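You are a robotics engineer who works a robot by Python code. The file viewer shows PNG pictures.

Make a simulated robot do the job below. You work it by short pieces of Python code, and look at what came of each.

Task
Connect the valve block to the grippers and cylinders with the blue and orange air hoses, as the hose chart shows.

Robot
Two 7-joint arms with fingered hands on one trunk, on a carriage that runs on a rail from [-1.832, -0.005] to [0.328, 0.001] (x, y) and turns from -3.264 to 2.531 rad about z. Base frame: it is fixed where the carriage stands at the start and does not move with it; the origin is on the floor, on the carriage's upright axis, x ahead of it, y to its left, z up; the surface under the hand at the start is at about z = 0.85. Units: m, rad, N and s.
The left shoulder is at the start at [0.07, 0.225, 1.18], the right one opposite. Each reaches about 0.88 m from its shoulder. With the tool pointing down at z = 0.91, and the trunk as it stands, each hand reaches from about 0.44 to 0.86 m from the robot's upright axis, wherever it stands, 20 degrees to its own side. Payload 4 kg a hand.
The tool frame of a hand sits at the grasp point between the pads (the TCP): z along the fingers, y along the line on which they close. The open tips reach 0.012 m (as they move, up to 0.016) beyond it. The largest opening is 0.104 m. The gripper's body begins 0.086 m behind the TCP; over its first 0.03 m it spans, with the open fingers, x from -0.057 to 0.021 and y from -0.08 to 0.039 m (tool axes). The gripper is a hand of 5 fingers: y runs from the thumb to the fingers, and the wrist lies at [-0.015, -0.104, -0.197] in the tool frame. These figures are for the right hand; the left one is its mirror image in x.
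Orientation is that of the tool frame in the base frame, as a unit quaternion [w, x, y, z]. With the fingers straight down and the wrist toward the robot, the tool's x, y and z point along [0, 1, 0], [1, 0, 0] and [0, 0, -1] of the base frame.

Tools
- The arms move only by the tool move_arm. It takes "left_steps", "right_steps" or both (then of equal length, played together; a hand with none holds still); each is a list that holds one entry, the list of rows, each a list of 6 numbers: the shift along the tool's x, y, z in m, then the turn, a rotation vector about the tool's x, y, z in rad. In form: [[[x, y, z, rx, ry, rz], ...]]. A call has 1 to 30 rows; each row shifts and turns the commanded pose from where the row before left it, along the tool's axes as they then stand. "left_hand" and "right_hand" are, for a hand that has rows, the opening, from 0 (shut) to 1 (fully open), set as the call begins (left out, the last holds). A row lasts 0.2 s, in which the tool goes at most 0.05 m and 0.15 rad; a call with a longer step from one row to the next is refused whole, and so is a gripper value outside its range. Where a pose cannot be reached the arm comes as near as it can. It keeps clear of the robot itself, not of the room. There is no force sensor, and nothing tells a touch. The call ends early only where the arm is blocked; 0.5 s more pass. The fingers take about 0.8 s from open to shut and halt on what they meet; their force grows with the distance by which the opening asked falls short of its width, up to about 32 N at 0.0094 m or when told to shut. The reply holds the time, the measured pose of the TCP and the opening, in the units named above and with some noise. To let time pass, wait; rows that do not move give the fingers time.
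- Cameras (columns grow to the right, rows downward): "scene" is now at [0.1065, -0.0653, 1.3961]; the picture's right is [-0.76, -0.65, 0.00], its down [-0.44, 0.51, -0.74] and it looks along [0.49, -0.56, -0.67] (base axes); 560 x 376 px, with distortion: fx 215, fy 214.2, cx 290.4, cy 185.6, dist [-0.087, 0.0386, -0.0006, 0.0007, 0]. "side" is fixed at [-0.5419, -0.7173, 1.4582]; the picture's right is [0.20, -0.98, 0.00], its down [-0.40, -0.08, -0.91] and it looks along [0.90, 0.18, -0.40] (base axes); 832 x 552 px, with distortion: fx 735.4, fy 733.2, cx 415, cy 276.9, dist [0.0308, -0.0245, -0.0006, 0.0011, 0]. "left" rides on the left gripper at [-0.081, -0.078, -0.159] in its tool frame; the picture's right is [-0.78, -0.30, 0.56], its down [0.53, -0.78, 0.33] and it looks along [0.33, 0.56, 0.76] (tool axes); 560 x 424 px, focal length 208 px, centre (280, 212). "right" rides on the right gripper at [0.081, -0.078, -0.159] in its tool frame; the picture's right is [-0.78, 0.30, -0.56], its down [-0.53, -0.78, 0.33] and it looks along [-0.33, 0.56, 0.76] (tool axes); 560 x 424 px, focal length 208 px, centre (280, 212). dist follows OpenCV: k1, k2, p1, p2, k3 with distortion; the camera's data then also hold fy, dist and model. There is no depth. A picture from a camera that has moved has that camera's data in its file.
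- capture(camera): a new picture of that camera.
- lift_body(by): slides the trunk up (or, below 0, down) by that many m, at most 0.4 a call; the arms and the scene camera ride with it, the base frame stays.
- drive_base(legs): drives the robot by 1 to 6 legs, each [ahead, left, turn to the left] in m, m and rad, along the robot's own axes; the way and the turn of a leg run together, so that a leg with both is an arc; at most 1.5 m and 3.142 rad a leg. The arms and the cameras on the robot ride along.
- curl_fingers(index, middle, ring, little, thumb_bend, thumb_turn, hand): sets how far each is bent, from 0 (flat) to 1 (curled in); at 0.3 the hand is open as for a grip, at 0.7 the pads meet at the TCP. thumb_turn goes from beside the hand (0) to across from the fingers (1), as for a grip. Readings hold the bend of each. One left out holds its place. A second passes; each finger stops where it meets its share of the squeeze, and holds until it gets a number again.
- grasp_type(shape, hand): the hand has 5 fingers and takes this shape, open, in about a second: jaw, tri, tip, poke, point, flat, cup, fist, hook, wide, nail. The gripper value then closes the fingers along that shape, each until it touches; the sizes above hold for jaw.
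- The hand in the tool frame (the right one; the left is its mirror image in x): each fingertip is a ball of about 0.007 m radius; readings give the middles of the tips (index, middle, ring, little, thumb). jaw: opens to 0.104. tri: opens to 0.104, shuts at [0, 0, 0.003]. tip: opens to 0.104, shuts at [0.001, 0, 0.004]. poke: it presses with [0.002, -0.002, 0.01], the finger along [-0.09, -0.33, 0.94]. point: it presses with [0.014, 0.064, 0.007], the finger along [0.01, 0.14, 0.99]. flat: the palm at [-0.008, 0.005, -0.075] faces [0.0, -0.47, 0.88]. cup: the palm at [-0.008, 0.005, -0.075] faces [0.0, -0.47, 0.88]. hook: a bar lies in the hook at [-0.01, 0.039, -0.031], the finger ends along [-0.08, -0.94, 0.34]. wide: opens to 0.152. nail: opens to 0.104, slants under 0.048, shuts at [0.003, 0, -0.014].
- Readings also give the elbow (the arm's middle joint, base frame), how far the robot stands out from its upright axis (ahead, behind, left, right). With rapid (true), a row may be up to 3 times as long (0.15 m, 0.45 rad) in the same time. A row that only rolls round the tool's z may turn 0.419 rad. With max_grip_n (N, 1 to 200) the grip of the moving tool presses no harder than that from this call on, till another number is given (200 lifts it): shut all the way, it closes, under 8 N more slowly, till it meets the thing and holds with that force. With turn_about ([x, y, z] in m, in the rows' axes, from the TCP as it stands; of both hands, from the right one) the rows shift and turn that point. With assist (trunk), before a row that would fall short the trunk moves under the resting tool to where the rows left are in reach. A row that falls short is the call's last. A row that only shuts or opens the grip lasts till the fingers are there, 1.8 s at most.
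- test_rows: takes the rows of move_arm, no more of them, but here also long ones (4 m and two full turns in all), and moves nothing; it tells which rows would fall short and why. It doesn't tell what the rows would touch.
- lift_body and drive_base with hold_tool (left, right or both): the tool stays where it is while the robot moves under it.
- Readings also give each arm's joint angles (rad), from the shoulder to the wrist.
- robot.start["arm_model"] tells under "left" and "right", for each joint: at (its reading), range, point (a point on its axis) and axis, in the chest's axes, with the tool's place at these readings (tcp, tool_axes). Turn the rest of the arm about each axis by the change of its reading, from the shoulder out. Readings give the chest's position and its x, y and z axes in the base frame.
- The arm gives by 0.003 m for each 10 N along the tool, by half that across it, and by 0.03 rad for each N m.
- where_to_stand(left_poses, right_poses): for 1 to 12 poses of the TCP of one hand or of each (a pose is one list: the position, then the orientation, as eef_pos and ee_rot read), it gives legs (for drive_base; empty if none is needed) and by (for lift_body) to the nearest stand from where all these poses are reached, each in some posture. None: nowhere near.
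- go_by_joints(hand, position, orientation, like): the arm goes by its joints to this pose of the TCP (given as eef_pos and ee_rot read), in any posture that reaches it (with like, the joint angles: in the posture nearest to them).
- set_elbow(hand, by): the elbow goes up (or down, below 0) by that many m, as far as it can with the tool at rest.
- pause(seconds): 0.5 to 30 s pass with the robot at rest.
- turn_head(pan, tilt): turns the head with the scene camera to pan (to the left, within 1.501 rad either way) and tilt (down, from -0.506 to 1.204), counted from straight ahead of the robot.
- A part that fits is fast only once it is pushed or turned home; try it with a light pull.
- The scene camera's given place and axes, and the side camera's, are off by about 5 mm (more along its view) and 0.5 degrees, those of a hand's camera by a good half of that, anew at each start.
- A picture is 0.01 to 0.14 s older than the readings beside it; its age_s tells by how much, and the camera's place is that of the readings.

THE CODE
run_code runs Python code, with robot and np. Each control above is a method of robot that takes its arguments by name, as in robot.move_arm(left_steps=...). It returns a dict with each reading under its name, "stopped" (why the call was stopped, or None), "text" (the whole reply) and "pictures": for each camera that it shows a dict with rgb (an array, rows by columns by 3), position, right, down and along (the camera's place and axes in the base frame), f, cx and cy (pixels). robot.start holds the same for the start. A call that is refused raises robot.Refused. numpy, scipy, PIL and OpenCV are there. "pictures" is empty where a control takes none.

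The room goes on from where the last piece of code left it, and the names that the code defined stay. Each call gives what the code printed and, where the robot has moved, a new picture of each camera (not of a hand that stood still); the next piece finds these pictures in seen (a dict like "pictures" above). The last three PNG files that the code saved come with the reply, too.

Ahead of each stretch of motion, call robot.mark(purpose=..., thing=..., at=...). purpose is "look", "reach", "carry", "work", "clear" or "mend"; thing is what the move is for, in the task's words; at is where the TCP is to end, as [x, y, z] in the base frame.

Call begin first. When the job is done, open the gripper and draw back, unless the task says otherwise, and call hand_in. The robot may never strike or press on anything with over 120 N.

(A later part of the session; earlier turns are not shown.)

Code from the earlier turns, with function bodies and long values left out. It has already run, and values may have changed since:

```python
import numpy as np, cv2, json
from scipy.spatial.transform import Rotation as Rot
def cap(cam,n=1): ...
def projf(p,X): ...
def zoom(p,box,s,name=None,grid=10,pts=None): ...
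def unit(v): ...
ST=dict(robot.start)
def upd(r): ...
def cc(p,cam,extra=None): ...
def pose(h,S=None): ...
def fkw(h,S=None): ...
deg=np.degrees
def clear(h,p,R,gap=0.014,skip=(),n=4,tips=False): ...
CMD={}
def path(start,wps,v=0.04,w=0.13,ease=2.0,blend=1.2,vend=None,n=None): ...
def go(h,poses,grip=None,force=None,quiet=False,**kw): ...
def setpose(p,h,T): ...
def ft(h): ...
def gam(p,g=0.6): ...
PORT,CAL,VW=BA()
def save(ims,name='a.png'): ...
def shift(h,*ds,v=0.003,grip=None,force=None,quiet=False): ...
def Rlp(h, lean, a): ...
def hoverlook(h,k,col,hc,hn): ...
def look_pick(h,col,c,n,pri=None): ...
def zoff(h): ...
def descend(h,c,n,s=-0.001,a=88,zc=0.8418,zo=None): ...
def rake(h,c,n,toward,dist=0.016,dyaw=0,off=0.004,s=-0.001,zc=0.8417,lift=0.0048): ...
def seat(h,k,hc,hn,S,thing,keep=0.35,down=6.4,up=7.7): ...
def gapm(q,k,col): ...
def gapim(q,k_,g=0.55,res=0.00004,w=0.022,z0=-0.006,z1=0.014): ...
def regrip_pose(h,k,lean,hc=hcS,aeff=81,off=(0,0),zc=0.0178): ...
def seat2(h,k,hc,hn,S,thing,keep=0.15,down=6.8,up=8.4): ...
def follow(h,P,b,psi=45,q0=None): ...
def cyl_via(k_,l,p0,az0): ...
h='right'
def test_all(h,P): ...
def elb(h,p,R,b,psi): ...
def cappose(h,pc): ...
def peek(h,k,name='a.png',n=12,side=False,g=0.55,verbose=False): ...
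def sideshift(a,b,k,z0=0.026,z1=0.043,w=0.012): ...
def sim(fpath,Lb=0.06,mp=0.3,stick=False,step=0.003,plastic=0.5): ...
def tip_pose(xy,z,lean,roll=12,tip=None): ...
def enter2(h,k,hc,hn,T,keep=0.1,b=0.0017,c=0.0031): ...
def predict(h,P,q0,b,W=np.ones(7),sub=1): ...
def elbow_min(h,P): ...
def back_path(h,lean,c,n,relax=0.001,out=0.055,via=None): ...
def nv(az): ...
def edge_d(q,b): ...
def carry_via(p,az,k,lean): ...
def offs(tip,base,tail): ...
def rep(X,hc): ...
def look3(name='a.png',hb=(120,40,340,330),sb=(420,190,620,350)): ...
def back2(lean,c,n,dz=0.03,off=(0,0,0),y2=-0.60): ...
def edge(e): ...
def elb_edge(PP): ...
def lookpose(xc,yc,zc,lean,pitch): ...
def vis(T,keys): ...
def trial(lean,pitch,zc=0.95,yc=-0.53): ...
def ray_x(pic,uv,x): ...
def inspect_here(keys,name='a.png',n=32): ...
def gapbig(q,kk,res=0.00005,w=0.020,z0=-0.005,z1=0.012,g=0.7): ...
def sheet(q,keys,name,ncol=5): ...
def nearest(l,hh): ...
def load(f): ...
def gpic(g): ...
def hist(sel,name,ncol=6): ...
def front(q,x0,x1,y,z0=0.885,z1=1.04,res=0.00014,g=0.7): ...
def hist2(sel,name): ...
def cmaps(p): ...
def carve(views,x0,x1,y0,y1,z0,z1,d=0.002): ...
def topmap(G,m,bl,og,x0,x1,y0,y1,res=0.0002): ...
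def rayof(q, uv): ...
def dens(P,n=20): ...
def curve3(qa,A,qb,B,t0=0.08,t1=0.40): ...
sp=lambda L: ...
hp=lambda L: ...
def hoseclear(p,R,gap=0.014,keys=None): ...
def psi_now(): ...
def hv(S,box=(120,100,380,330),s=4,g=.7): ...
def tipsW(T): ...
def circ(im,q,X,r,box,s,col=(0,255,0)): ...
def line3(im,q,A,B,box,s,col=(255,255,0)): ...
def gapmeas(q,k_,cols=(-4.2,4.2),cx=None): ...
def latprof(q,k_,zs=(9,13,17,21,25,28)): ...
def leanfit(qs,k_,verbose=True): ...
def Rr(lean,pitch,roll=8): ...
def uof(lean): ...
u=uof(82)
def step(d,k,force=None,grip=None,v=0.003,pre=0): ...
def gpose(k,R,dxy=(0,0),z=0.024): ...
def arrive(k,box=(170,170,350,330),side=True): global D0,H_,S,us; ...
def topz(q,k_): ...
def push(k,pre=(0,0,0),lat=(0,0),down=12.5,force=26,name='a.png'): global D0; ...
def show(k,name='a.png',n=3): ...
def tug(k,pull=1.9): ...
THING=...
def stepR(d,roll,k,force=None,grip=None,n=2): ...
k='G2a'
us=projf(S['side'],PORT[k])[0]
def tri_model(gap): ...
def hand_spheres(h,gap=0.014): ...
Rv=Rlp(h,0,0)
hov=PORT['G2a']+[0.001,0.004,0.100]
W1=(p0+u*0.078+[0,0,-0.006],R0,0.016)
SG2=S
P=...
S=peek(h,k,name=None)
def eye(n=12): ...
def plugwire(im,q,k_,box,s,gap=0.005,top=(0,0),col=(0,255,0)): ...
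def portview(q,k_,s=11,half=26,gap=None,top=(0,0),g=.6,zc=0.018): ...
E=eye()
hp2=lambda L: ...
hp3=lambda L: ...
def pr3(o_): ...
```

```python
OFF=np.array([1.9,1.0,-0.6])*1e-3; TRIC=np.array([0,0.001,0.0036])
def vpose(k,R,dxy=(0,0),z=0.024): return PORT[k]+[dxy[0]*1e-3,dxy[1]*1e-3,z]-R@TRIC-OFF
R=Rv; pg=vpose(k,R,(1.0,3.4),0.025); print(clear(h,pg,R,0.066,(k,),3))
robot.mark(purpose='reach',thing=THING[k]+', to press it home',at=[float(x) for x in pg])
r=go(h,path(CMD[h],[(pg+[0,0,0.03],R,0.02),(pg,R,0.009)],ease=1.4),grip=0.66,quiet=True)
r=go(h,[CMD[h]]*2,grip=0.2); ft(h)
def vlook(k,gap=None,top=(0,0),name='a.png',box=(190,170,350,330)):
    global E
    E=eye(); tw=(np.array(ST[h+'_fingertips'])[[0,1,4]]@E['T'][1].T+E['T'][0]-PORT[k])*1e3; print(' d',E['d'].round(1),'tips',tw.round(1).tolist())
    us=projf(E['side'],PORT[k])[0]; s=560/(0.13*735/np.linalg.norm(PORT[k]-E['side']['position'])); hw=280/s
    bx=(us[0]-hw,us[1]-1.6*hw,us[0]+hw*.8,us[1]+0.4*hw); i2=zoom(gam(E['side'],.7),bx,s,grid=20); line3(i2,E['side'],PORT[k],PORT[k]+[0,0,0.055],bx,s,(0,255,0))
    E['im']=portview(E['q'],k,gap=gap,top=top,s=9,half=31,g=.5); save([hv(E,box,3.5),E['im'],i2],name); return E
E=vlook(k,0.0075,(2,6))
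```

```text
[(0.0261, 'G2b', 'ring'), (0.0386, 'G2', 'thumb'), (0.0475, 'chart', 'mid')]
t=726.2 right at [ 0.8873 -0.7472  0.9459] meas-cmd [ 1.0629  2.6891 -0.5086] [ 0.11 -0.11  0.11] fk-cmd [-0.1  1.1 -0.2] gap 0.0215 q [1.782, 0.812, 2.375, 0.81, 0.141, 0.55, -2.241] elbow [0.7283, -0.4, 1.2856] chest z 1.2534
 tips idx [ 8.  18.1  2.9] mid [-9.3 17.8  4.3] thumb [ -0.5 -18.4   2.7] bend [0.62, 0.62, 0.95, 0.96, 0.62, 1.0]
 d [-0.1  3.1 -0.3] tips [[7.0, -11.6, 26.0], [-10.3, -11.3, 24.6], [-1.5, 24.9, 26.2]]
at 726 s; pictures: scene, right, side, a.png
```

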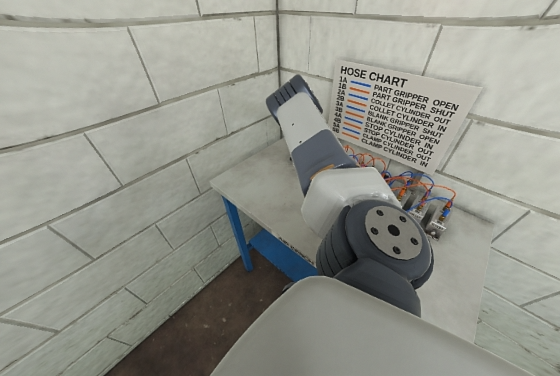

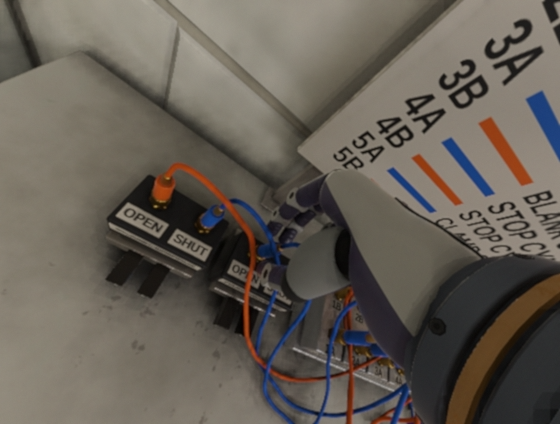

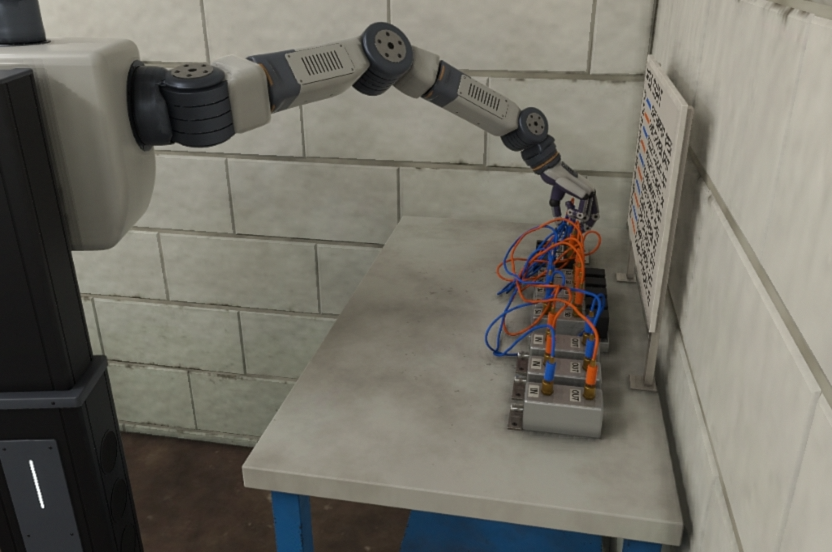

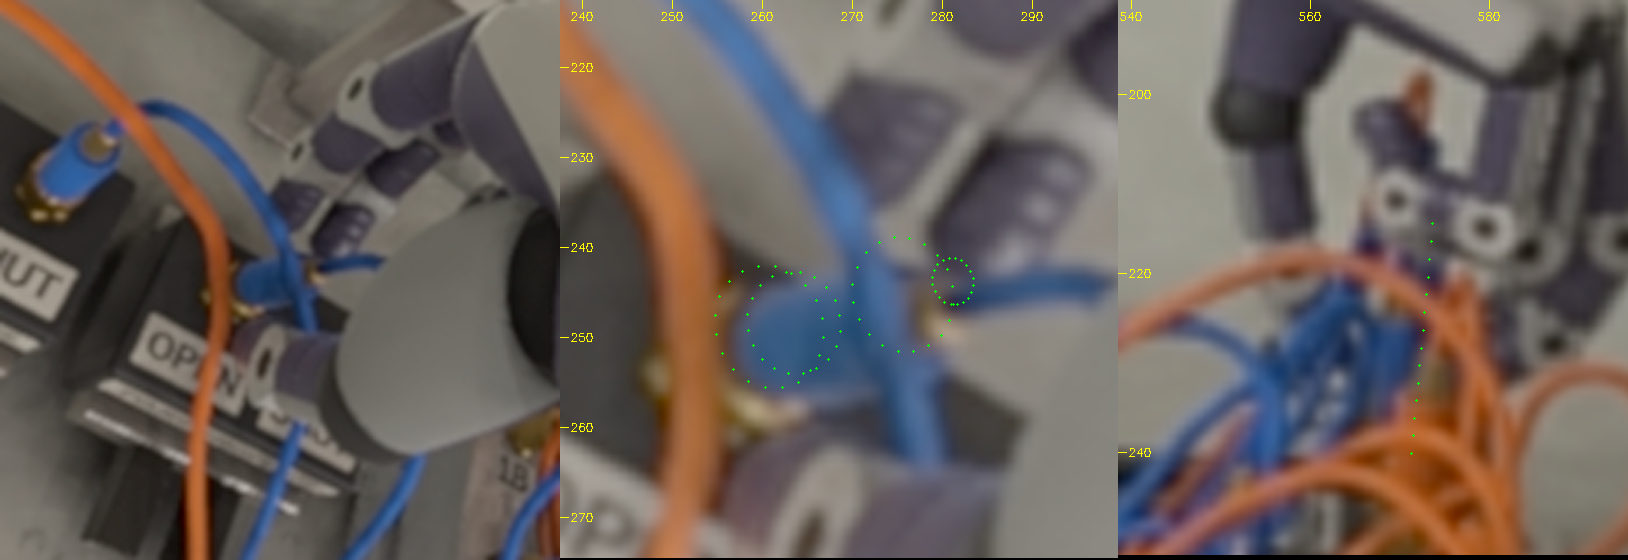

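```python
def eyeat(E,d):
    T=(CMD[h][0]+np.array(d)*1e-3,CMD[h][1]); return cc(setpose(E['pc'],h,T),h),T
q,T=eyeat(E,OFF*1e3)
ims=[portview(q,kk,gap=gp,top=tp,s=10,half=26,g=.5) for kk,gp,tp in (('G1a',0,(0,0)),('G1b',0,(0,0)),('G2a',0.0075,(2,6)))]
uv=projf(q,PORT[k]+[0,0,0.018])[0]; box=(int(uv[0]-26),int(uv[1]-26))
for X_ in np.array(ST[h+'_fingertips'])[[0,1,4]]@T[1].T+T[0]: circ(ims[2],q,X_,0.0065,box,10,(255,255,0))
save(ims,'a.png')
```

```text
at 726 s; pictures: a.png
```

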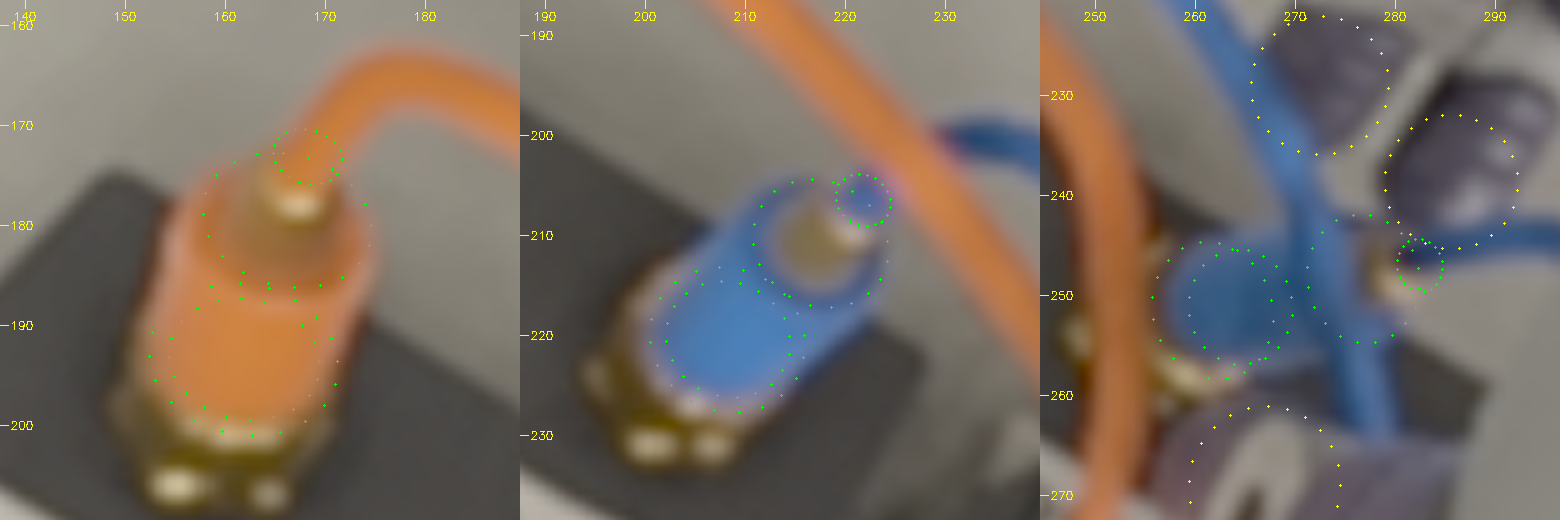

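```python
robot.mark(purpose='work',thing=THING[k]+': press it home',at=[float(x) for x in vpose(k,R,(0,0),0.017)])
def tft(): 
    f=np.array(ST[h+'_fingertips'])*1e3; print(' idx',f[0],'mid',f[1],'thumb',f[4],'sep %.1f depth %.1f'%(f[0,0]-f[1,0],(f[0,1]+f[1,1])/2-f[4,1]))
def give(n=4):
    ds=[]
    for i in range(n):
        r=robot.capture(camera='side'); e={kk:v for kk,v in r.items() if kk!='pictures'}
        if h+'_eef_pos' in e: ds+= [pose(h,e)[0],fkw(h,e)[0]]
    ds+=[pose(h)[0],fkw(h)[0]]; ds=np.array(ds); return (ds.mean(0)-CMD[h][0]-OFF)*1e3,ds.std(0)*1e3
r=go(h,[CMD[h]],grip=0,force=7,quiet=True); tft(); print(give())
r=shift(h,(-1.0,-3.4,-5.0),v=0.003,grip=0,force=14); tft(); g=give(); print(g)
def vshow(k,d,gap,top=(0,0),name='a.png'):
    global E
    E=eye(); q,T=eyeat(E,OFF*1e3+np.array(d)); E['q']=q; E['T']=T
    us=projf(E['side'],PORT[k])[0]; s=560/(0.13*735/np.linalg.norm(PORT[k]-E['side']['position'])); hw=280/s
    bx=(us[0]-hw,us[1]-1.6*hw,us[0]+hw*.8,us[1]+0.4*hw); i2=zoom(gam(E['side'],.7),bx,s,grid=20); line3(i2,E['side'],PORT[k],PORT[k]+[0,0,0.055],bx,s,(0,255,0))
    save([portview(q,k,s=9,half=31,g=.5),portview(q,k,gap=gap,top=top,s=9,half=31,g=.5),i2],name); return E
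E=vshow(k,g[0],0.007)
```

```text
idx [9.3 8.5 3.7] mid [-8.4  7.5  4.9] thumb [  0.  -10.1   3.8] sep 17.7 depth 18.1
(array([-1.5789,  0.8132,  0.2897]), array([0.4418, 0.6759, 0.0983]))
t=729.2 right at [ 0.8862 -0.751   0.9452] meas-cmd [0.9629 2.2891 3.7914] [-0.11 -0.11  0.11] fk-cmd [-0.5  0.9  3.3] gap 0.0 q [1.74, 0.812, 2.356, 0.782, 0.216, 0.559, -2.276] elbow [0.7242, -0.3982, 1.277] chest z 1.2544
 idx [9.9 8.6 5.1] mid [-7.   7.6  4.8] thumb [ 0.3 -8.5  3. ] sep 16.9 depth 16.6
(array([-1.6622,  0.5728,  4.1233]), array([0.7251, 0.7163, 0.2682]))
at 729 s; pictures: scene, right, side, a.png
```

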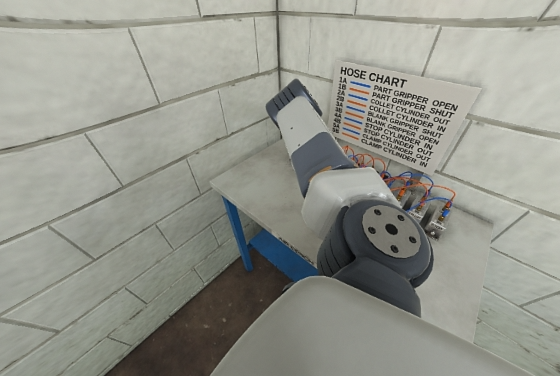

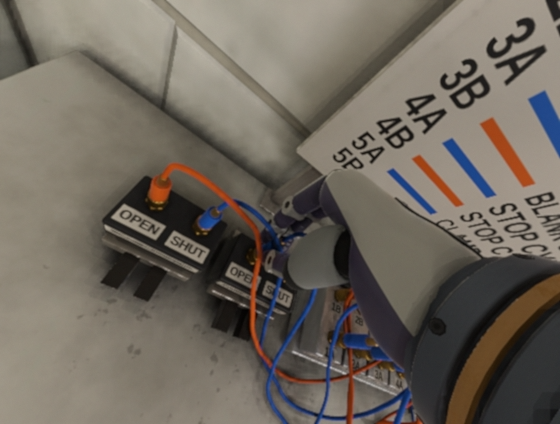

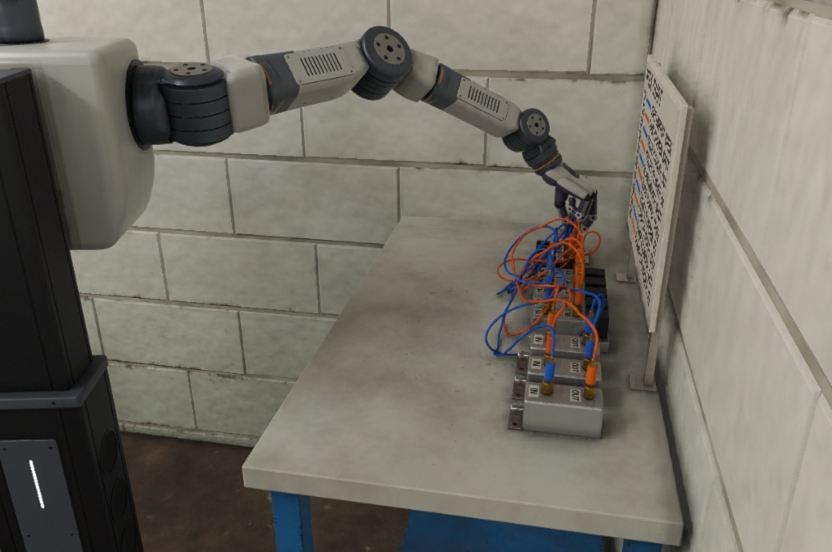

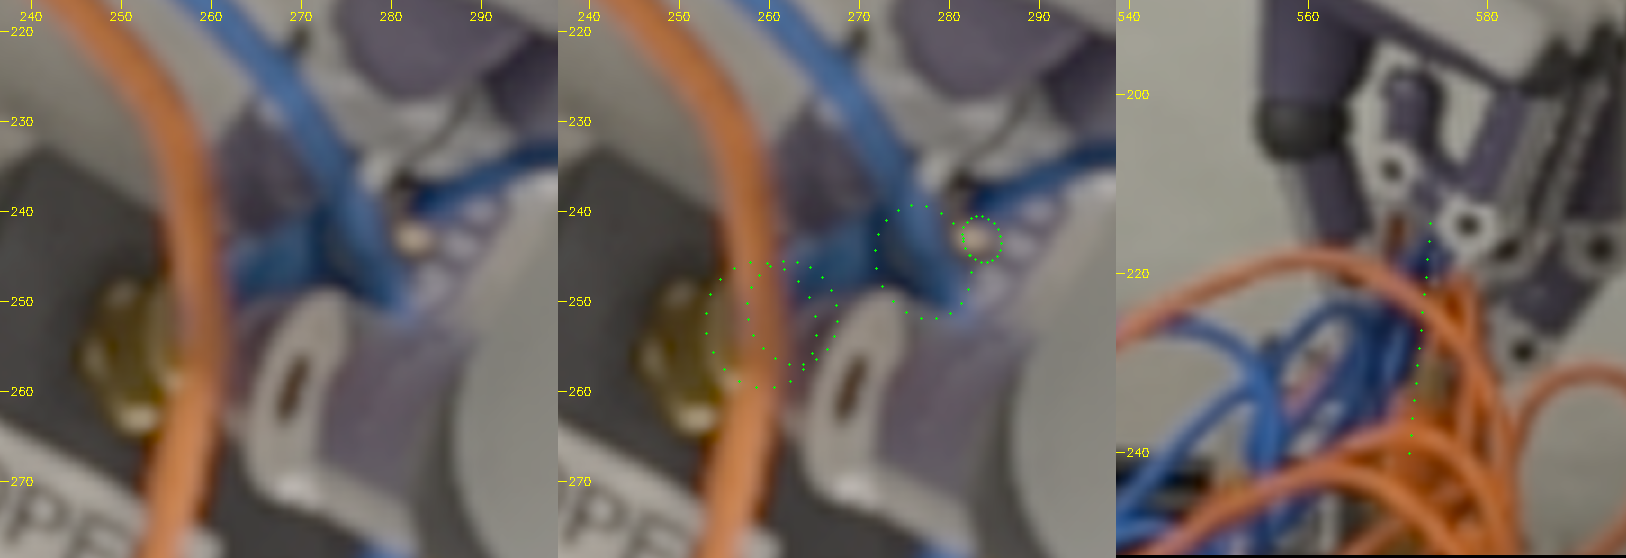

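```python
def vstep(d,k,gap,force=None,v=0.004,name='a.png'):
    shift(h,d,v=v,grip=0 if force else None,force=force,quiet=True); tft(); g=give(0)[0]
    zt=(CMD[h][0]+OFF+g*1e-3+CMD[h][1]@TRIC-PORT[k])*1e3; print(' t',ST['t'],'give',g.round(1),'~%.0f N'%(g[2]/0.3),'grip centre',zt.round(1)); vshow(k,g,gap,name=name); return g
g=vstep((0.5,0,-11),k,0.005,force=17)
```

```text
idx [10.1  9.3  4.6] mid [-10.9   2.3   0.6] thumb [-1.9 -4.4  1.1] sep 21.0 depth 10.2
 t 730.2 give [ 1.4  4.  11. ] ~37 N grip centre [ 1.9  4.  20. ]
at 730 s; pictures: scene, right, side, a.png
```

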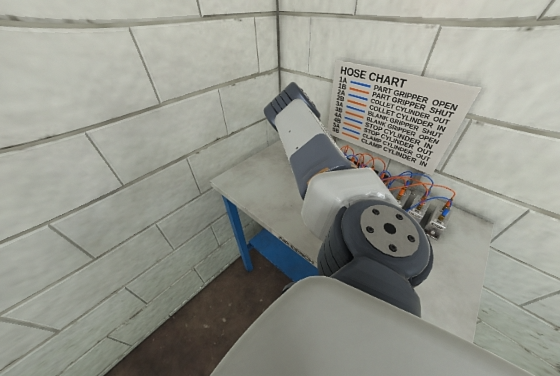

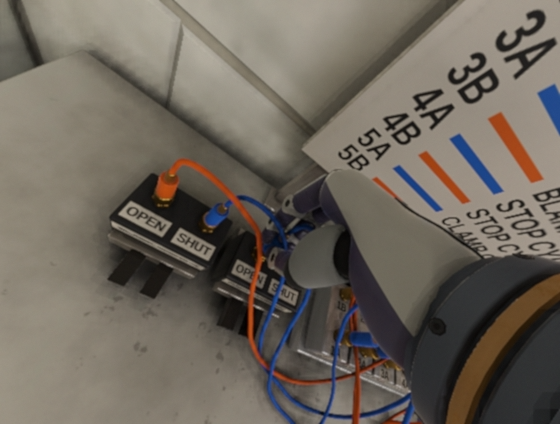

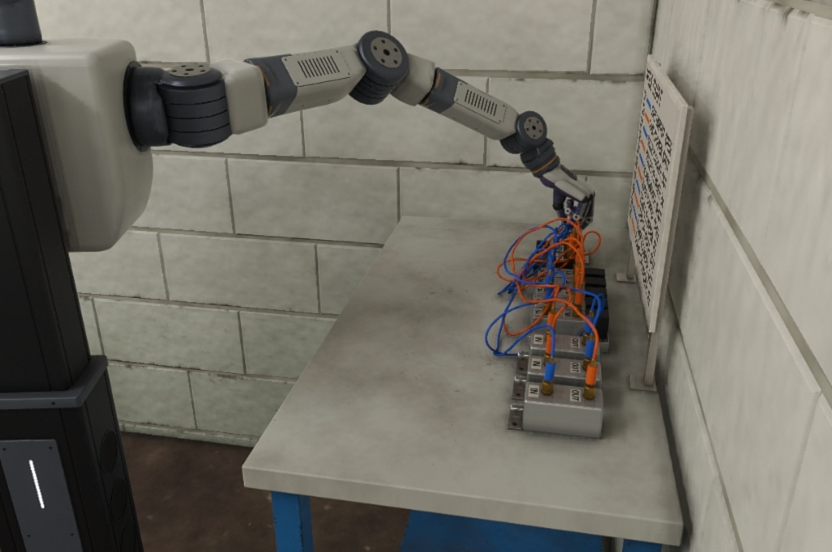

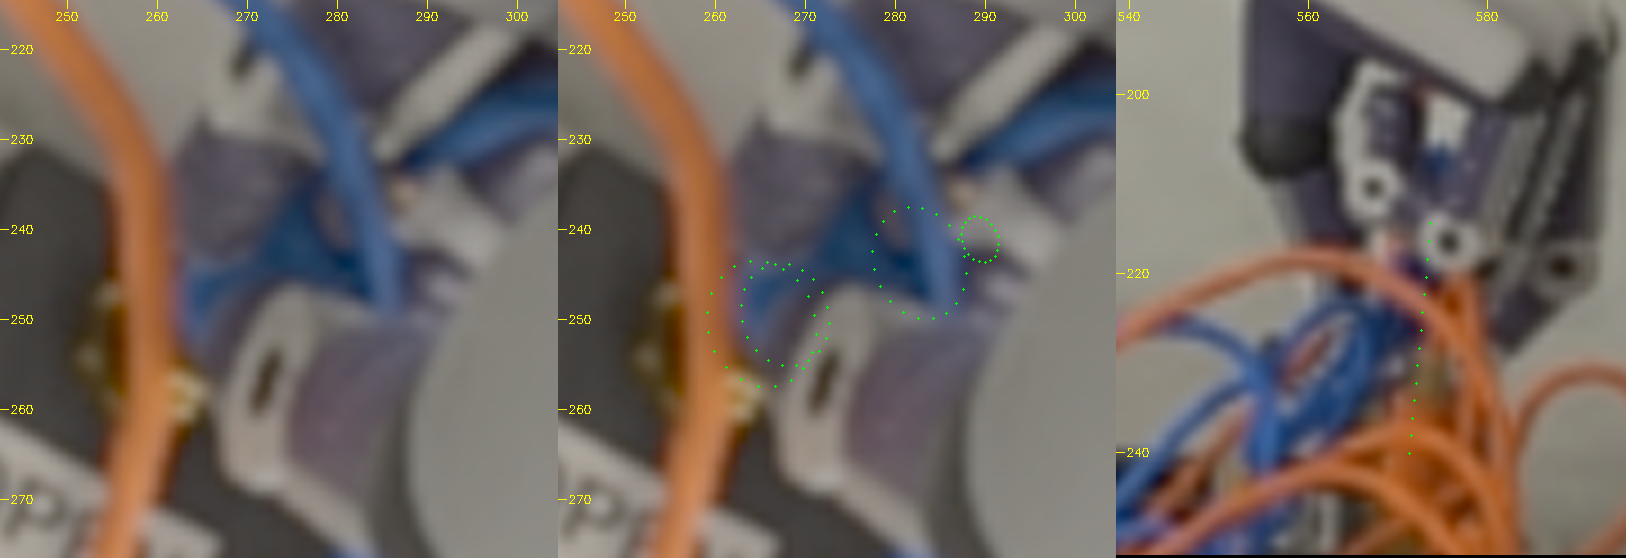

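```python
robot.mark(purpose='mend',thing=THING[k]+': let it stand free and change the fingers',at=[float(x) for x in vpose(k,R,(0,0),0.105)])
r=shift(h,(0,1.5,10.0),v=0.006,quiet=True)
r=go(h,[CMD[h]]*2,grip=0.42,force=200,quiet=True); tft()
E=eye(); q,T=eyeat(E,OFF*1e3); save([portview(q,k,s=9,half=31,g=.5),portview(q,k,gap=0.006,top=(0,0),s=9,half=31,g=.5),hv(E,(190,170,350,330),3.5)],'a.png')
```

```text
idx [ 9.1 29.8  4.1] mid [-9.4 28.7  4.1] thumb [  0.3 -29.7   2.4] sep 18.5 depth 59.0
at 733 s; pictures: scene, right, left, side, a.png
```

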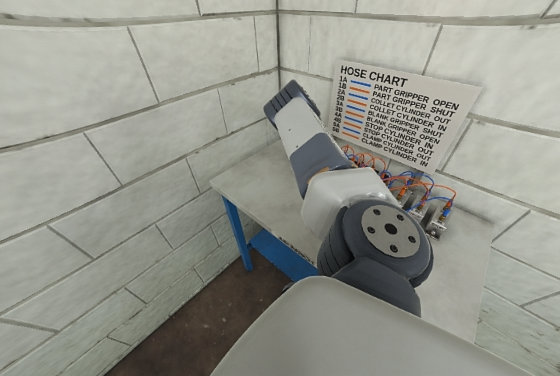

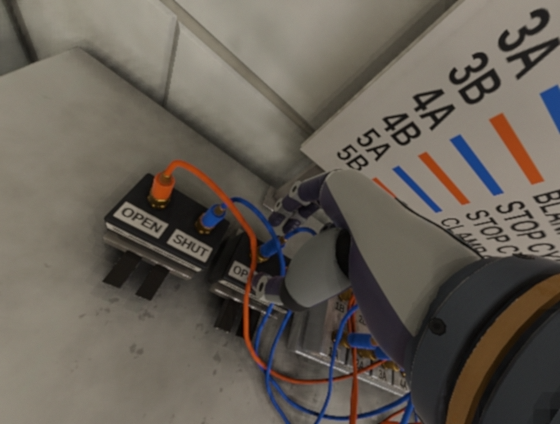

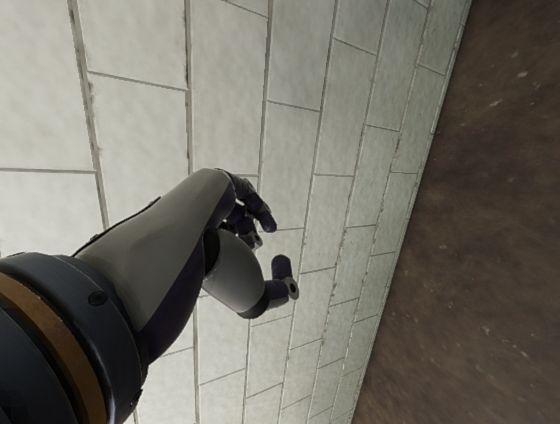

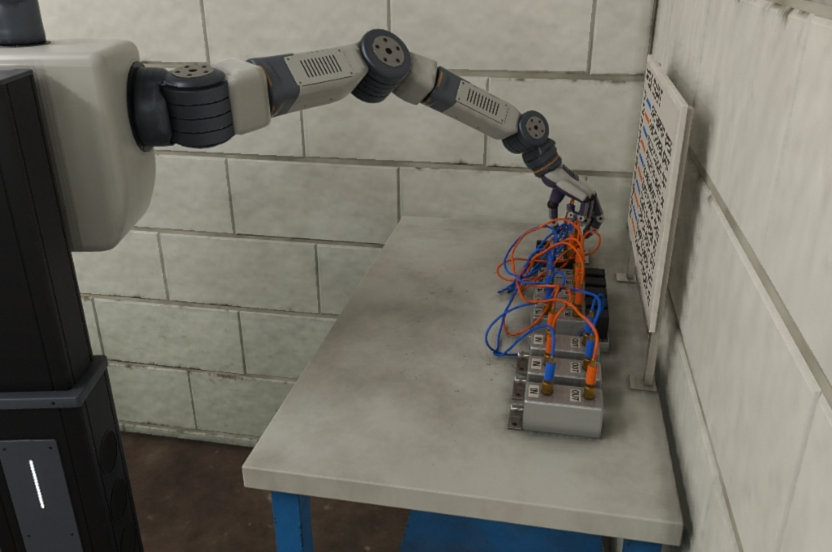

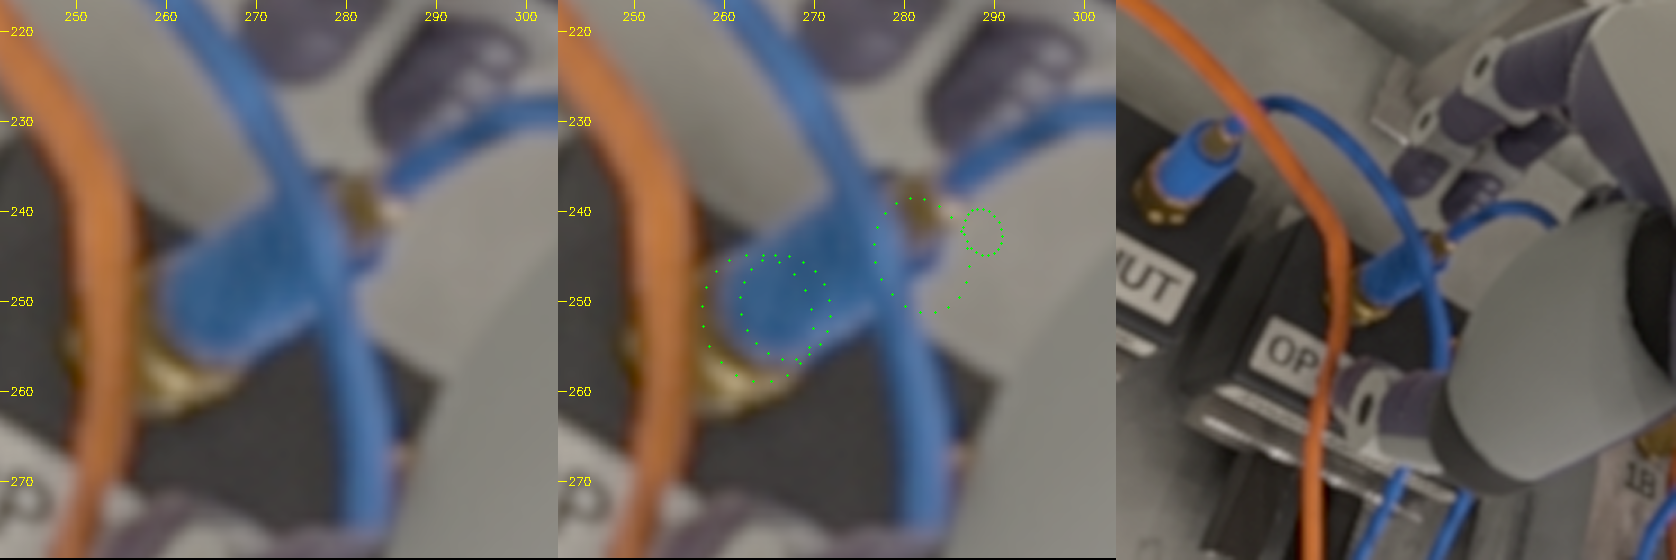

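```python
def atz(q,uv,z):
    d=rayof(q,uv); return q['position']+d*(z-q['position'][2])/d[2]
top=(atz(q,(284.5+1.0,239-0.6),PORT[k][2]+0.0415)-PORT[k])*1e3; print('tail top',top.round(1))
TPC=np.array([0.0003,-0.0008,0.0036])
def spose(k,R,dxy=(0,0),z=0.040): return PORT[k]+[dxy[0]*1e-3,dxy[1]*1e-3,z]-R@TPC-OFF
r=go(h,path(CMD[h],[(CMD[h][0]+[0,0,0.072],R)],v=0.025,ease=1.4),quiet=True)
r=upd(robot.grasp_type(shape='tip',hand=h)); SHAPE='tip'
pg=spose(k,R,top[:2]*0.95,0.041); robot.mark(purpose='reach',thing=THING[k]+', to press it home',at=[float(x) for x in pg])
r=go(h,path(CMD[h],[(pg+[0,0,0.025],R,0.012),(pg,R,0.008)],ease=1.4),grip=0.5,quiet=True)
r=go(h,[CMD[h]],grip=0.15); ft(h)
def tipwire(im,q,T,k,half,s,zc=0.018):
    uv=projf(q,PORT[k]+[0,0,zc])[0]; box=(int(uv[0]-half),int(uv[1]-half))
    for X_ in np.array(ST[h+'_fingertips'])[[0,4]]@T[1].T+T[0]: circ(im,q,X_,0.0065,box,s,(255,255,0))
def vshow(k,d,gap,top=(0,0),name='a.png',keep=False):
    global E
    E=eye(); q,T=eyeat(E,OFF*1e3+np.array(d)); E['q']=q; E['T']=T
    us=projf(E['side'],PORT[k])[0]; s=560/(0.13*735/np.linalg.norm(PORT[k]-E['side']['position'])); hw=280/s
    bx=(us[0]-hw,us[1]-1.6*hw,us[0]+hw*.8,us[1]+0.4*hw); i2=zoom(gam(E['side'],.7),bx,s,grid=20); line3(i2,E['side'],PORT[k],PORT[k]+[0,0,0.055],bx,s,(0,255,0))
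    i1=portview(q,k,gap=gap,top=top,s=9,half=31,g=.5); tipwire(i1,q,T,k,31,9); E['im']=portview(q,k,s=9,half=31,g=.5)
    print(' tips',((tipsW(T)-PORT[k])*1e3).round(1).tolist()); save([E['im'],i1,i2],name); return E
E=vshow(k,(0,0,0),0.0055,top[:2])
```

```text
tail top [ 3.7 -1.8 41.5]
t=738.2 right at [ 0.8905 -0.7555  0.9615] meas-cmd [ 2.0072  1.2518 -0.9086] [ 0.23 -0.11  0.11] fk-cmd [3.3 0.8 0.3] gap 0.0135 q [1.777, 0.801, 2.302, 0.775, 0.267, 0.597, -2.316] elbow [0.7264, -0.3939, 1.286] chest z 1.2524
 tips idx [ 1.2 14.1  4. ] mid [ -9.5  -4.  -47. ] thumb [  0.8 -16.1   2.8] bend [0.64, 0.93, 0.95, 0.96, 0.65, 1.0]
 tips [[4.5, -16.6, 40.6], [4.1, 13.6, 41.8]]
at 738 s; pictures: scene, right, side, a.png
```

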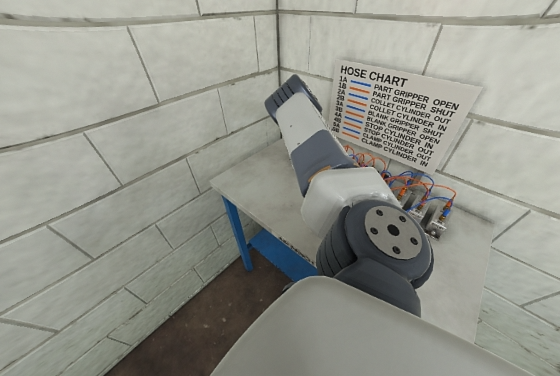

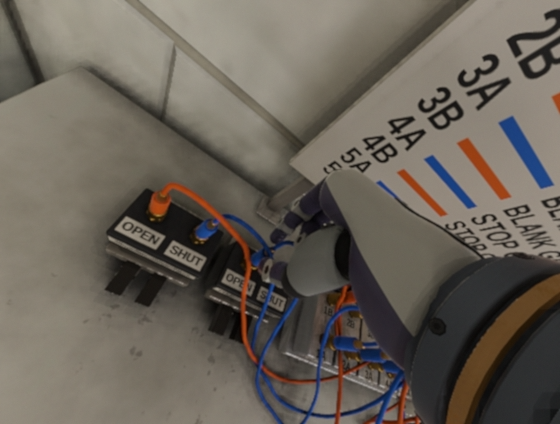

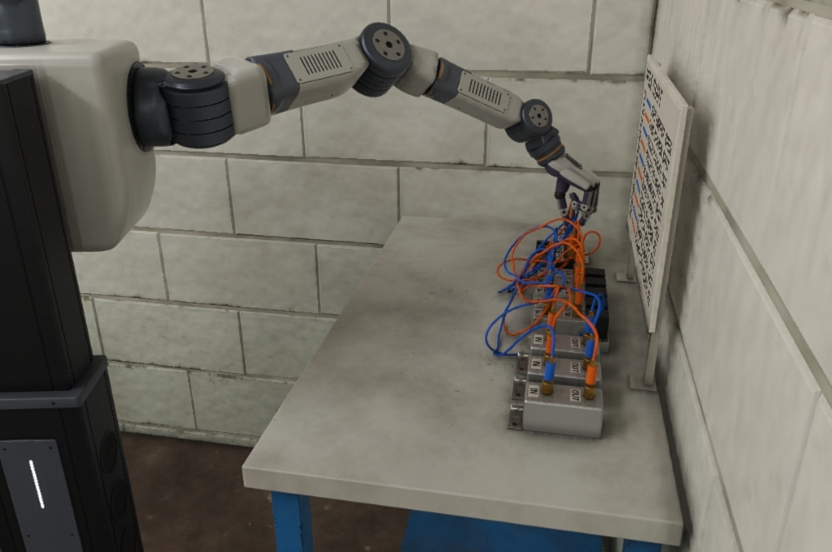

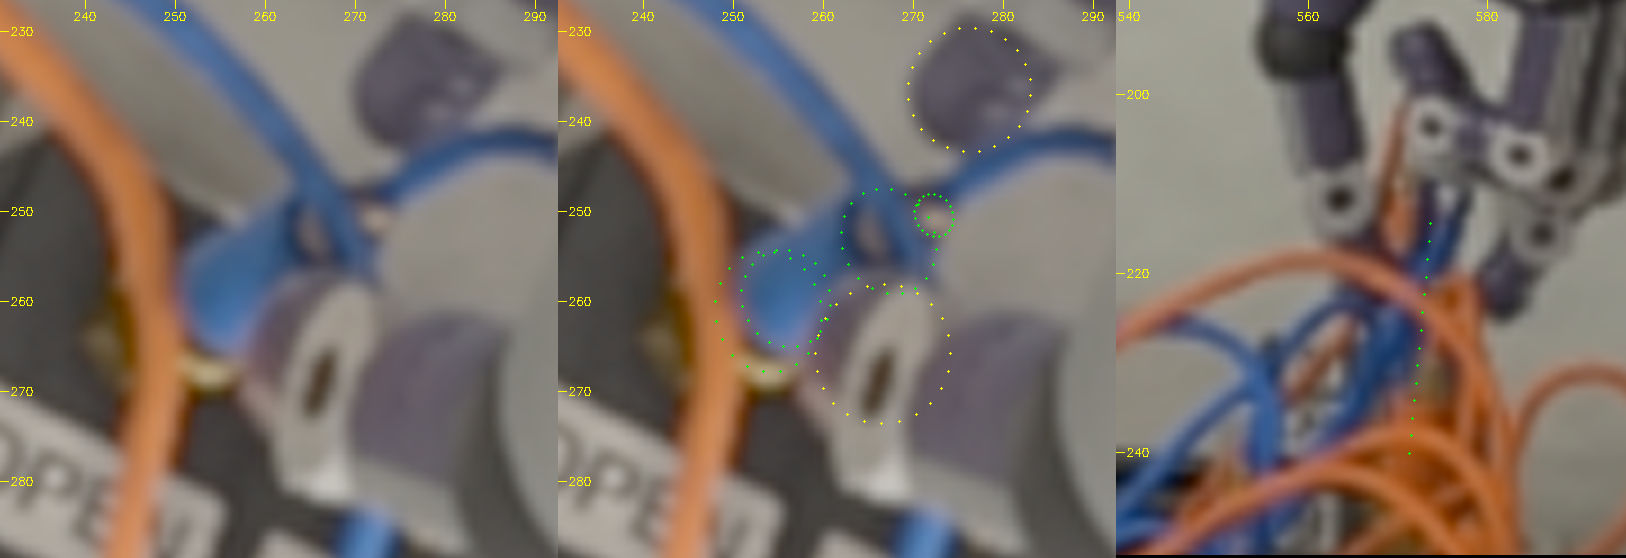

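```python
robot.mark(purpose='mend',thing='blue hose between thumb and plug: let it spring clear',at=[float(x) for x in pg])
r=go(h,path(CMD[h],[(pg+[0,0.002,0.021],R)],v=0.011,ease=1),quiet=True)
E=vshow(k,(0,0,0),0.0055,top[:2])
```

```text
tips [[4.5, -14.6, 61.6], [3.6, 14.6, 63.0]]
at 739 s; pictures: scene, right, side, a.png
```

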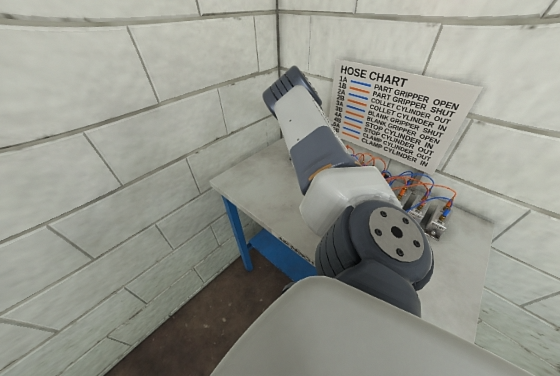

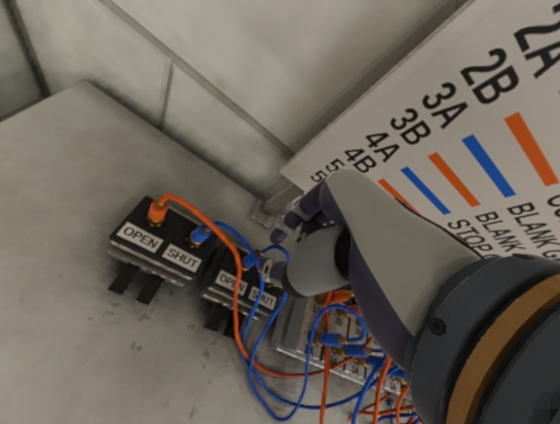

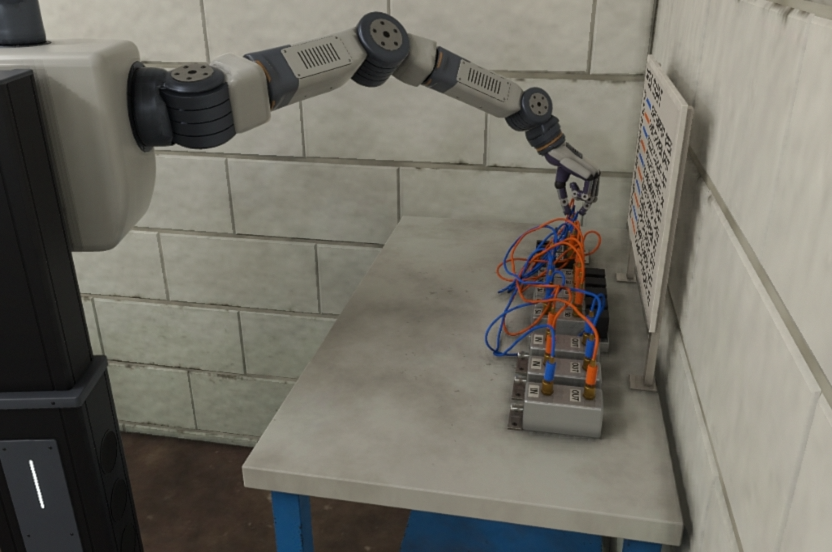

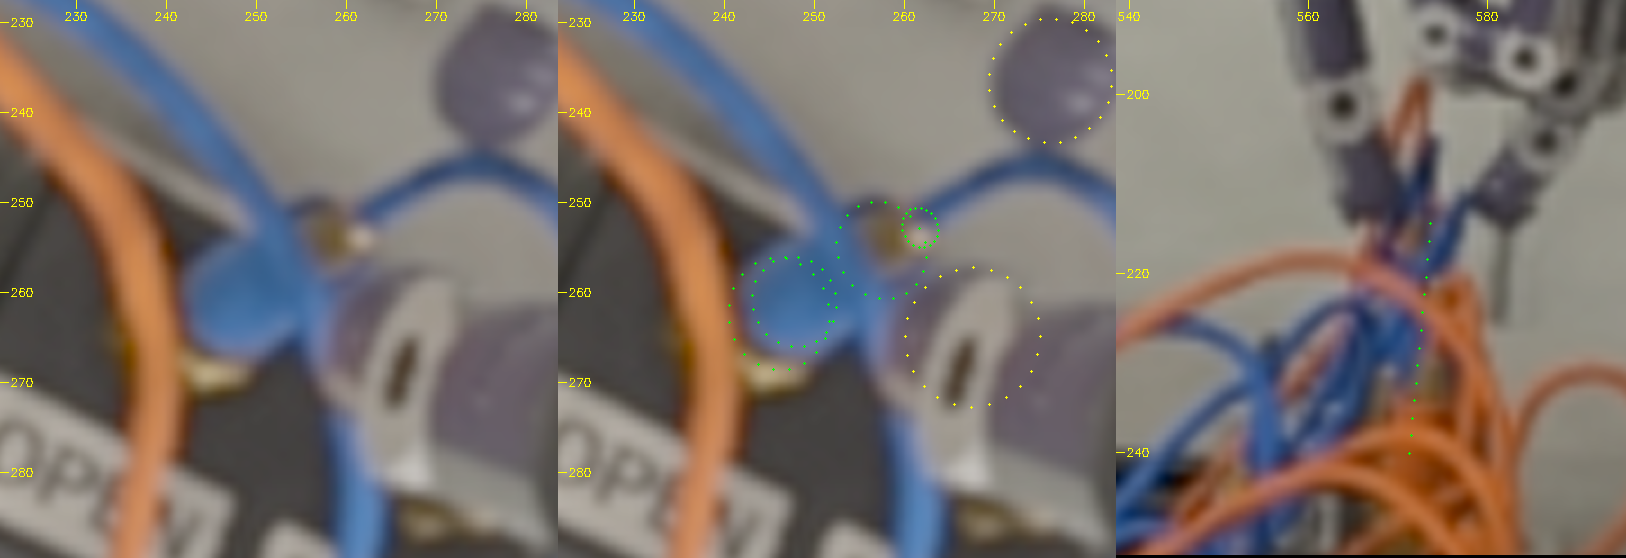

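```python
for z in (0.030,0.036,0.042): print(z,((atz(E['q'],(257,262),PORT[k][2]+z)-PORT[k])*1e3).round(0))
pg=spose(k,R,(3.0,-1.6),0.0405); robot.mark(purpose='reach',thing=THING[k]+', to press it home',at=[float(x) for x in pg])
r=go(h,path(CMD[h],[(pg+[0,-0.002,0.016],R,0.004),(pg+[0,-0.0015,0.004],R,0.007),(pg,R,0.004)],ease=1),grip=0.06,force=30); ft(h)
E=vshow(k,(0,0,0),0.0055,top[:2])
```

```text
0.03 [ 0.  5. 30.]
0.036 [ 3.  7. 36.]
0.042 [ 5.  9. 42.]
t=741.0 right at [ 0.8918 -0.7557  0.9674] meas-cmd [3.8629 0.9891 5.4914] [-0.23 -0.57  0.34] fk-cmd [3.2 1.1 5.7] gap 0.0081 q [1.784, 0.801, 2.297, 0.771, 0.267, 0.597, -2.318] elbow [0.7281, -0.3936, 1.2861] chest z 1.2515
 tips idx [2.4 7.3 1.6] mid [ -7.7  -3.4 -56.9] thumb [ 1.3 -3.3  0.2] bend [0.71, 1.0, 1.0, 1.0, 0.69, 1.0]
 tips [[5.1, -9.7, 42.5], [4.0, 0.9, 43.9]]
at 741 s; pictures: scene, right, side, a.png
```

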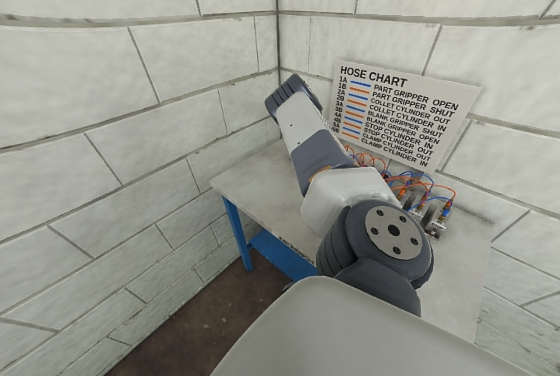

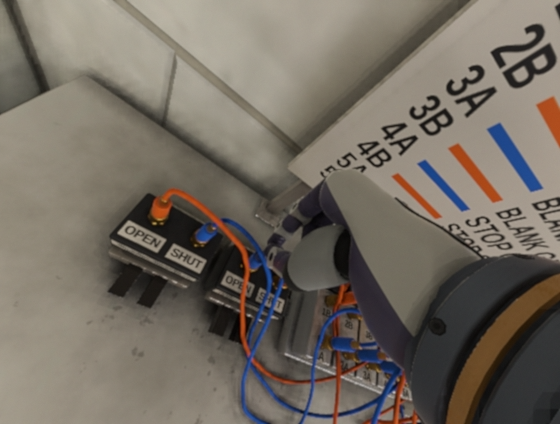

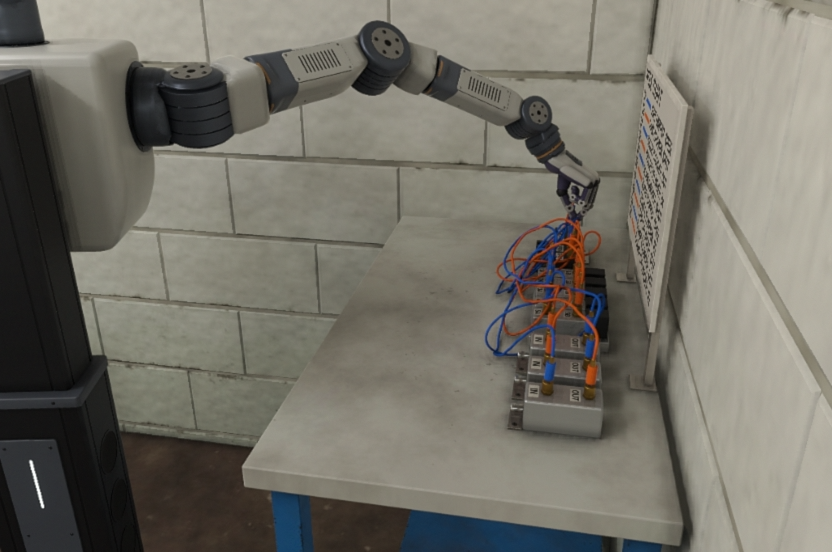

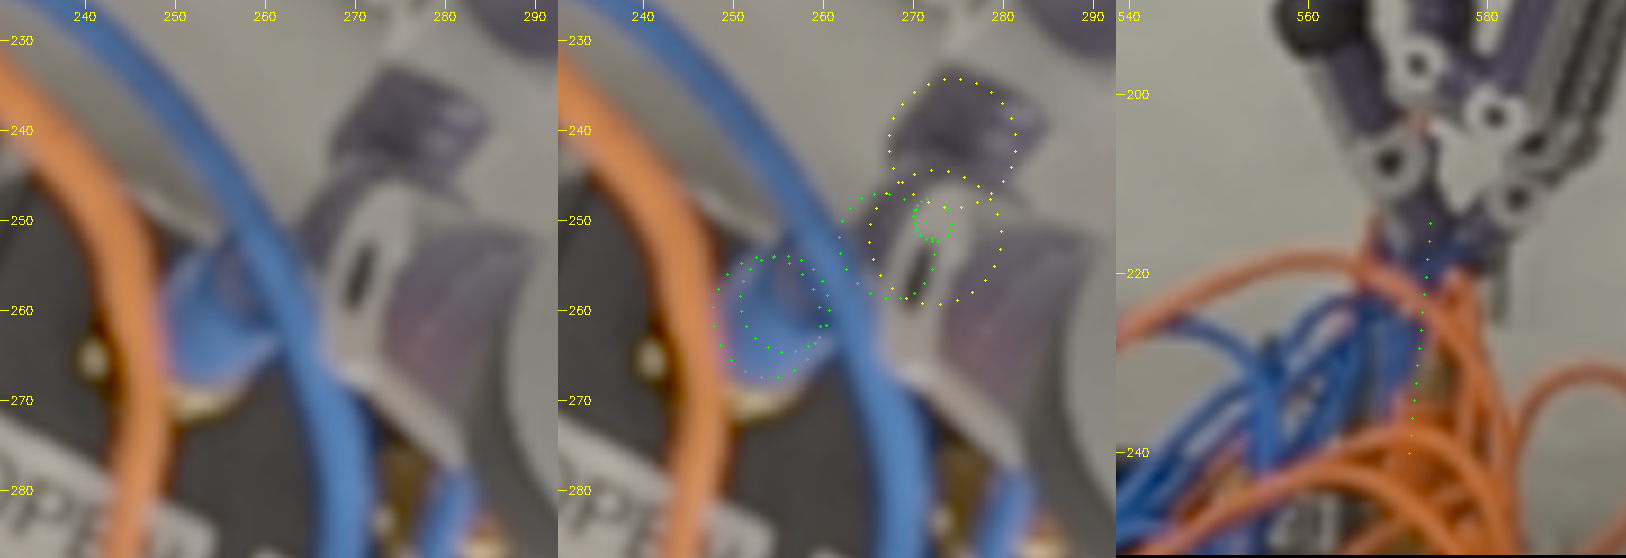

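```python
robot.mark(purpose='mend',thing=THING[k]+': take the tips off its tail',at=[float(x) for x in CMD[h][0]+[0,0,0.009]])
r=shift(h,(0,1,10.0),v=0.007,grip=0.2,force=200); ft(h)
E=vshow(k,(0,0,0),0.0055,top[:2])
```

```text
t=742.2 right at [ 0.8901 -0.7554  0.9717] meas-cmd [ 2.1629  0.2891 -0.2086] [ 0.23 -0.11  0.11] fk-cmd [ 0.9  1.2 -1.8] gap 0.0211 q [1.806, 0.794, 2.283, 0.791, 0.262, 0.602, -2.323] elbow [0.7247, -0.3934, 1.2888] chest z 1.2505
 tips idx [-0.1 17.9  4.5] mid [ -8.7  -2.4 -48.6] thumb [  0.1 -20.1   3.7] bend [0.61, 0.94, 0.96, 0.97, 0.62, 1.0]
 tips [[2.6, -19.3, 49.6], [2.8, 18.7, 50.4]]
at 742 s; pictures: scene, right, side, a.png
```

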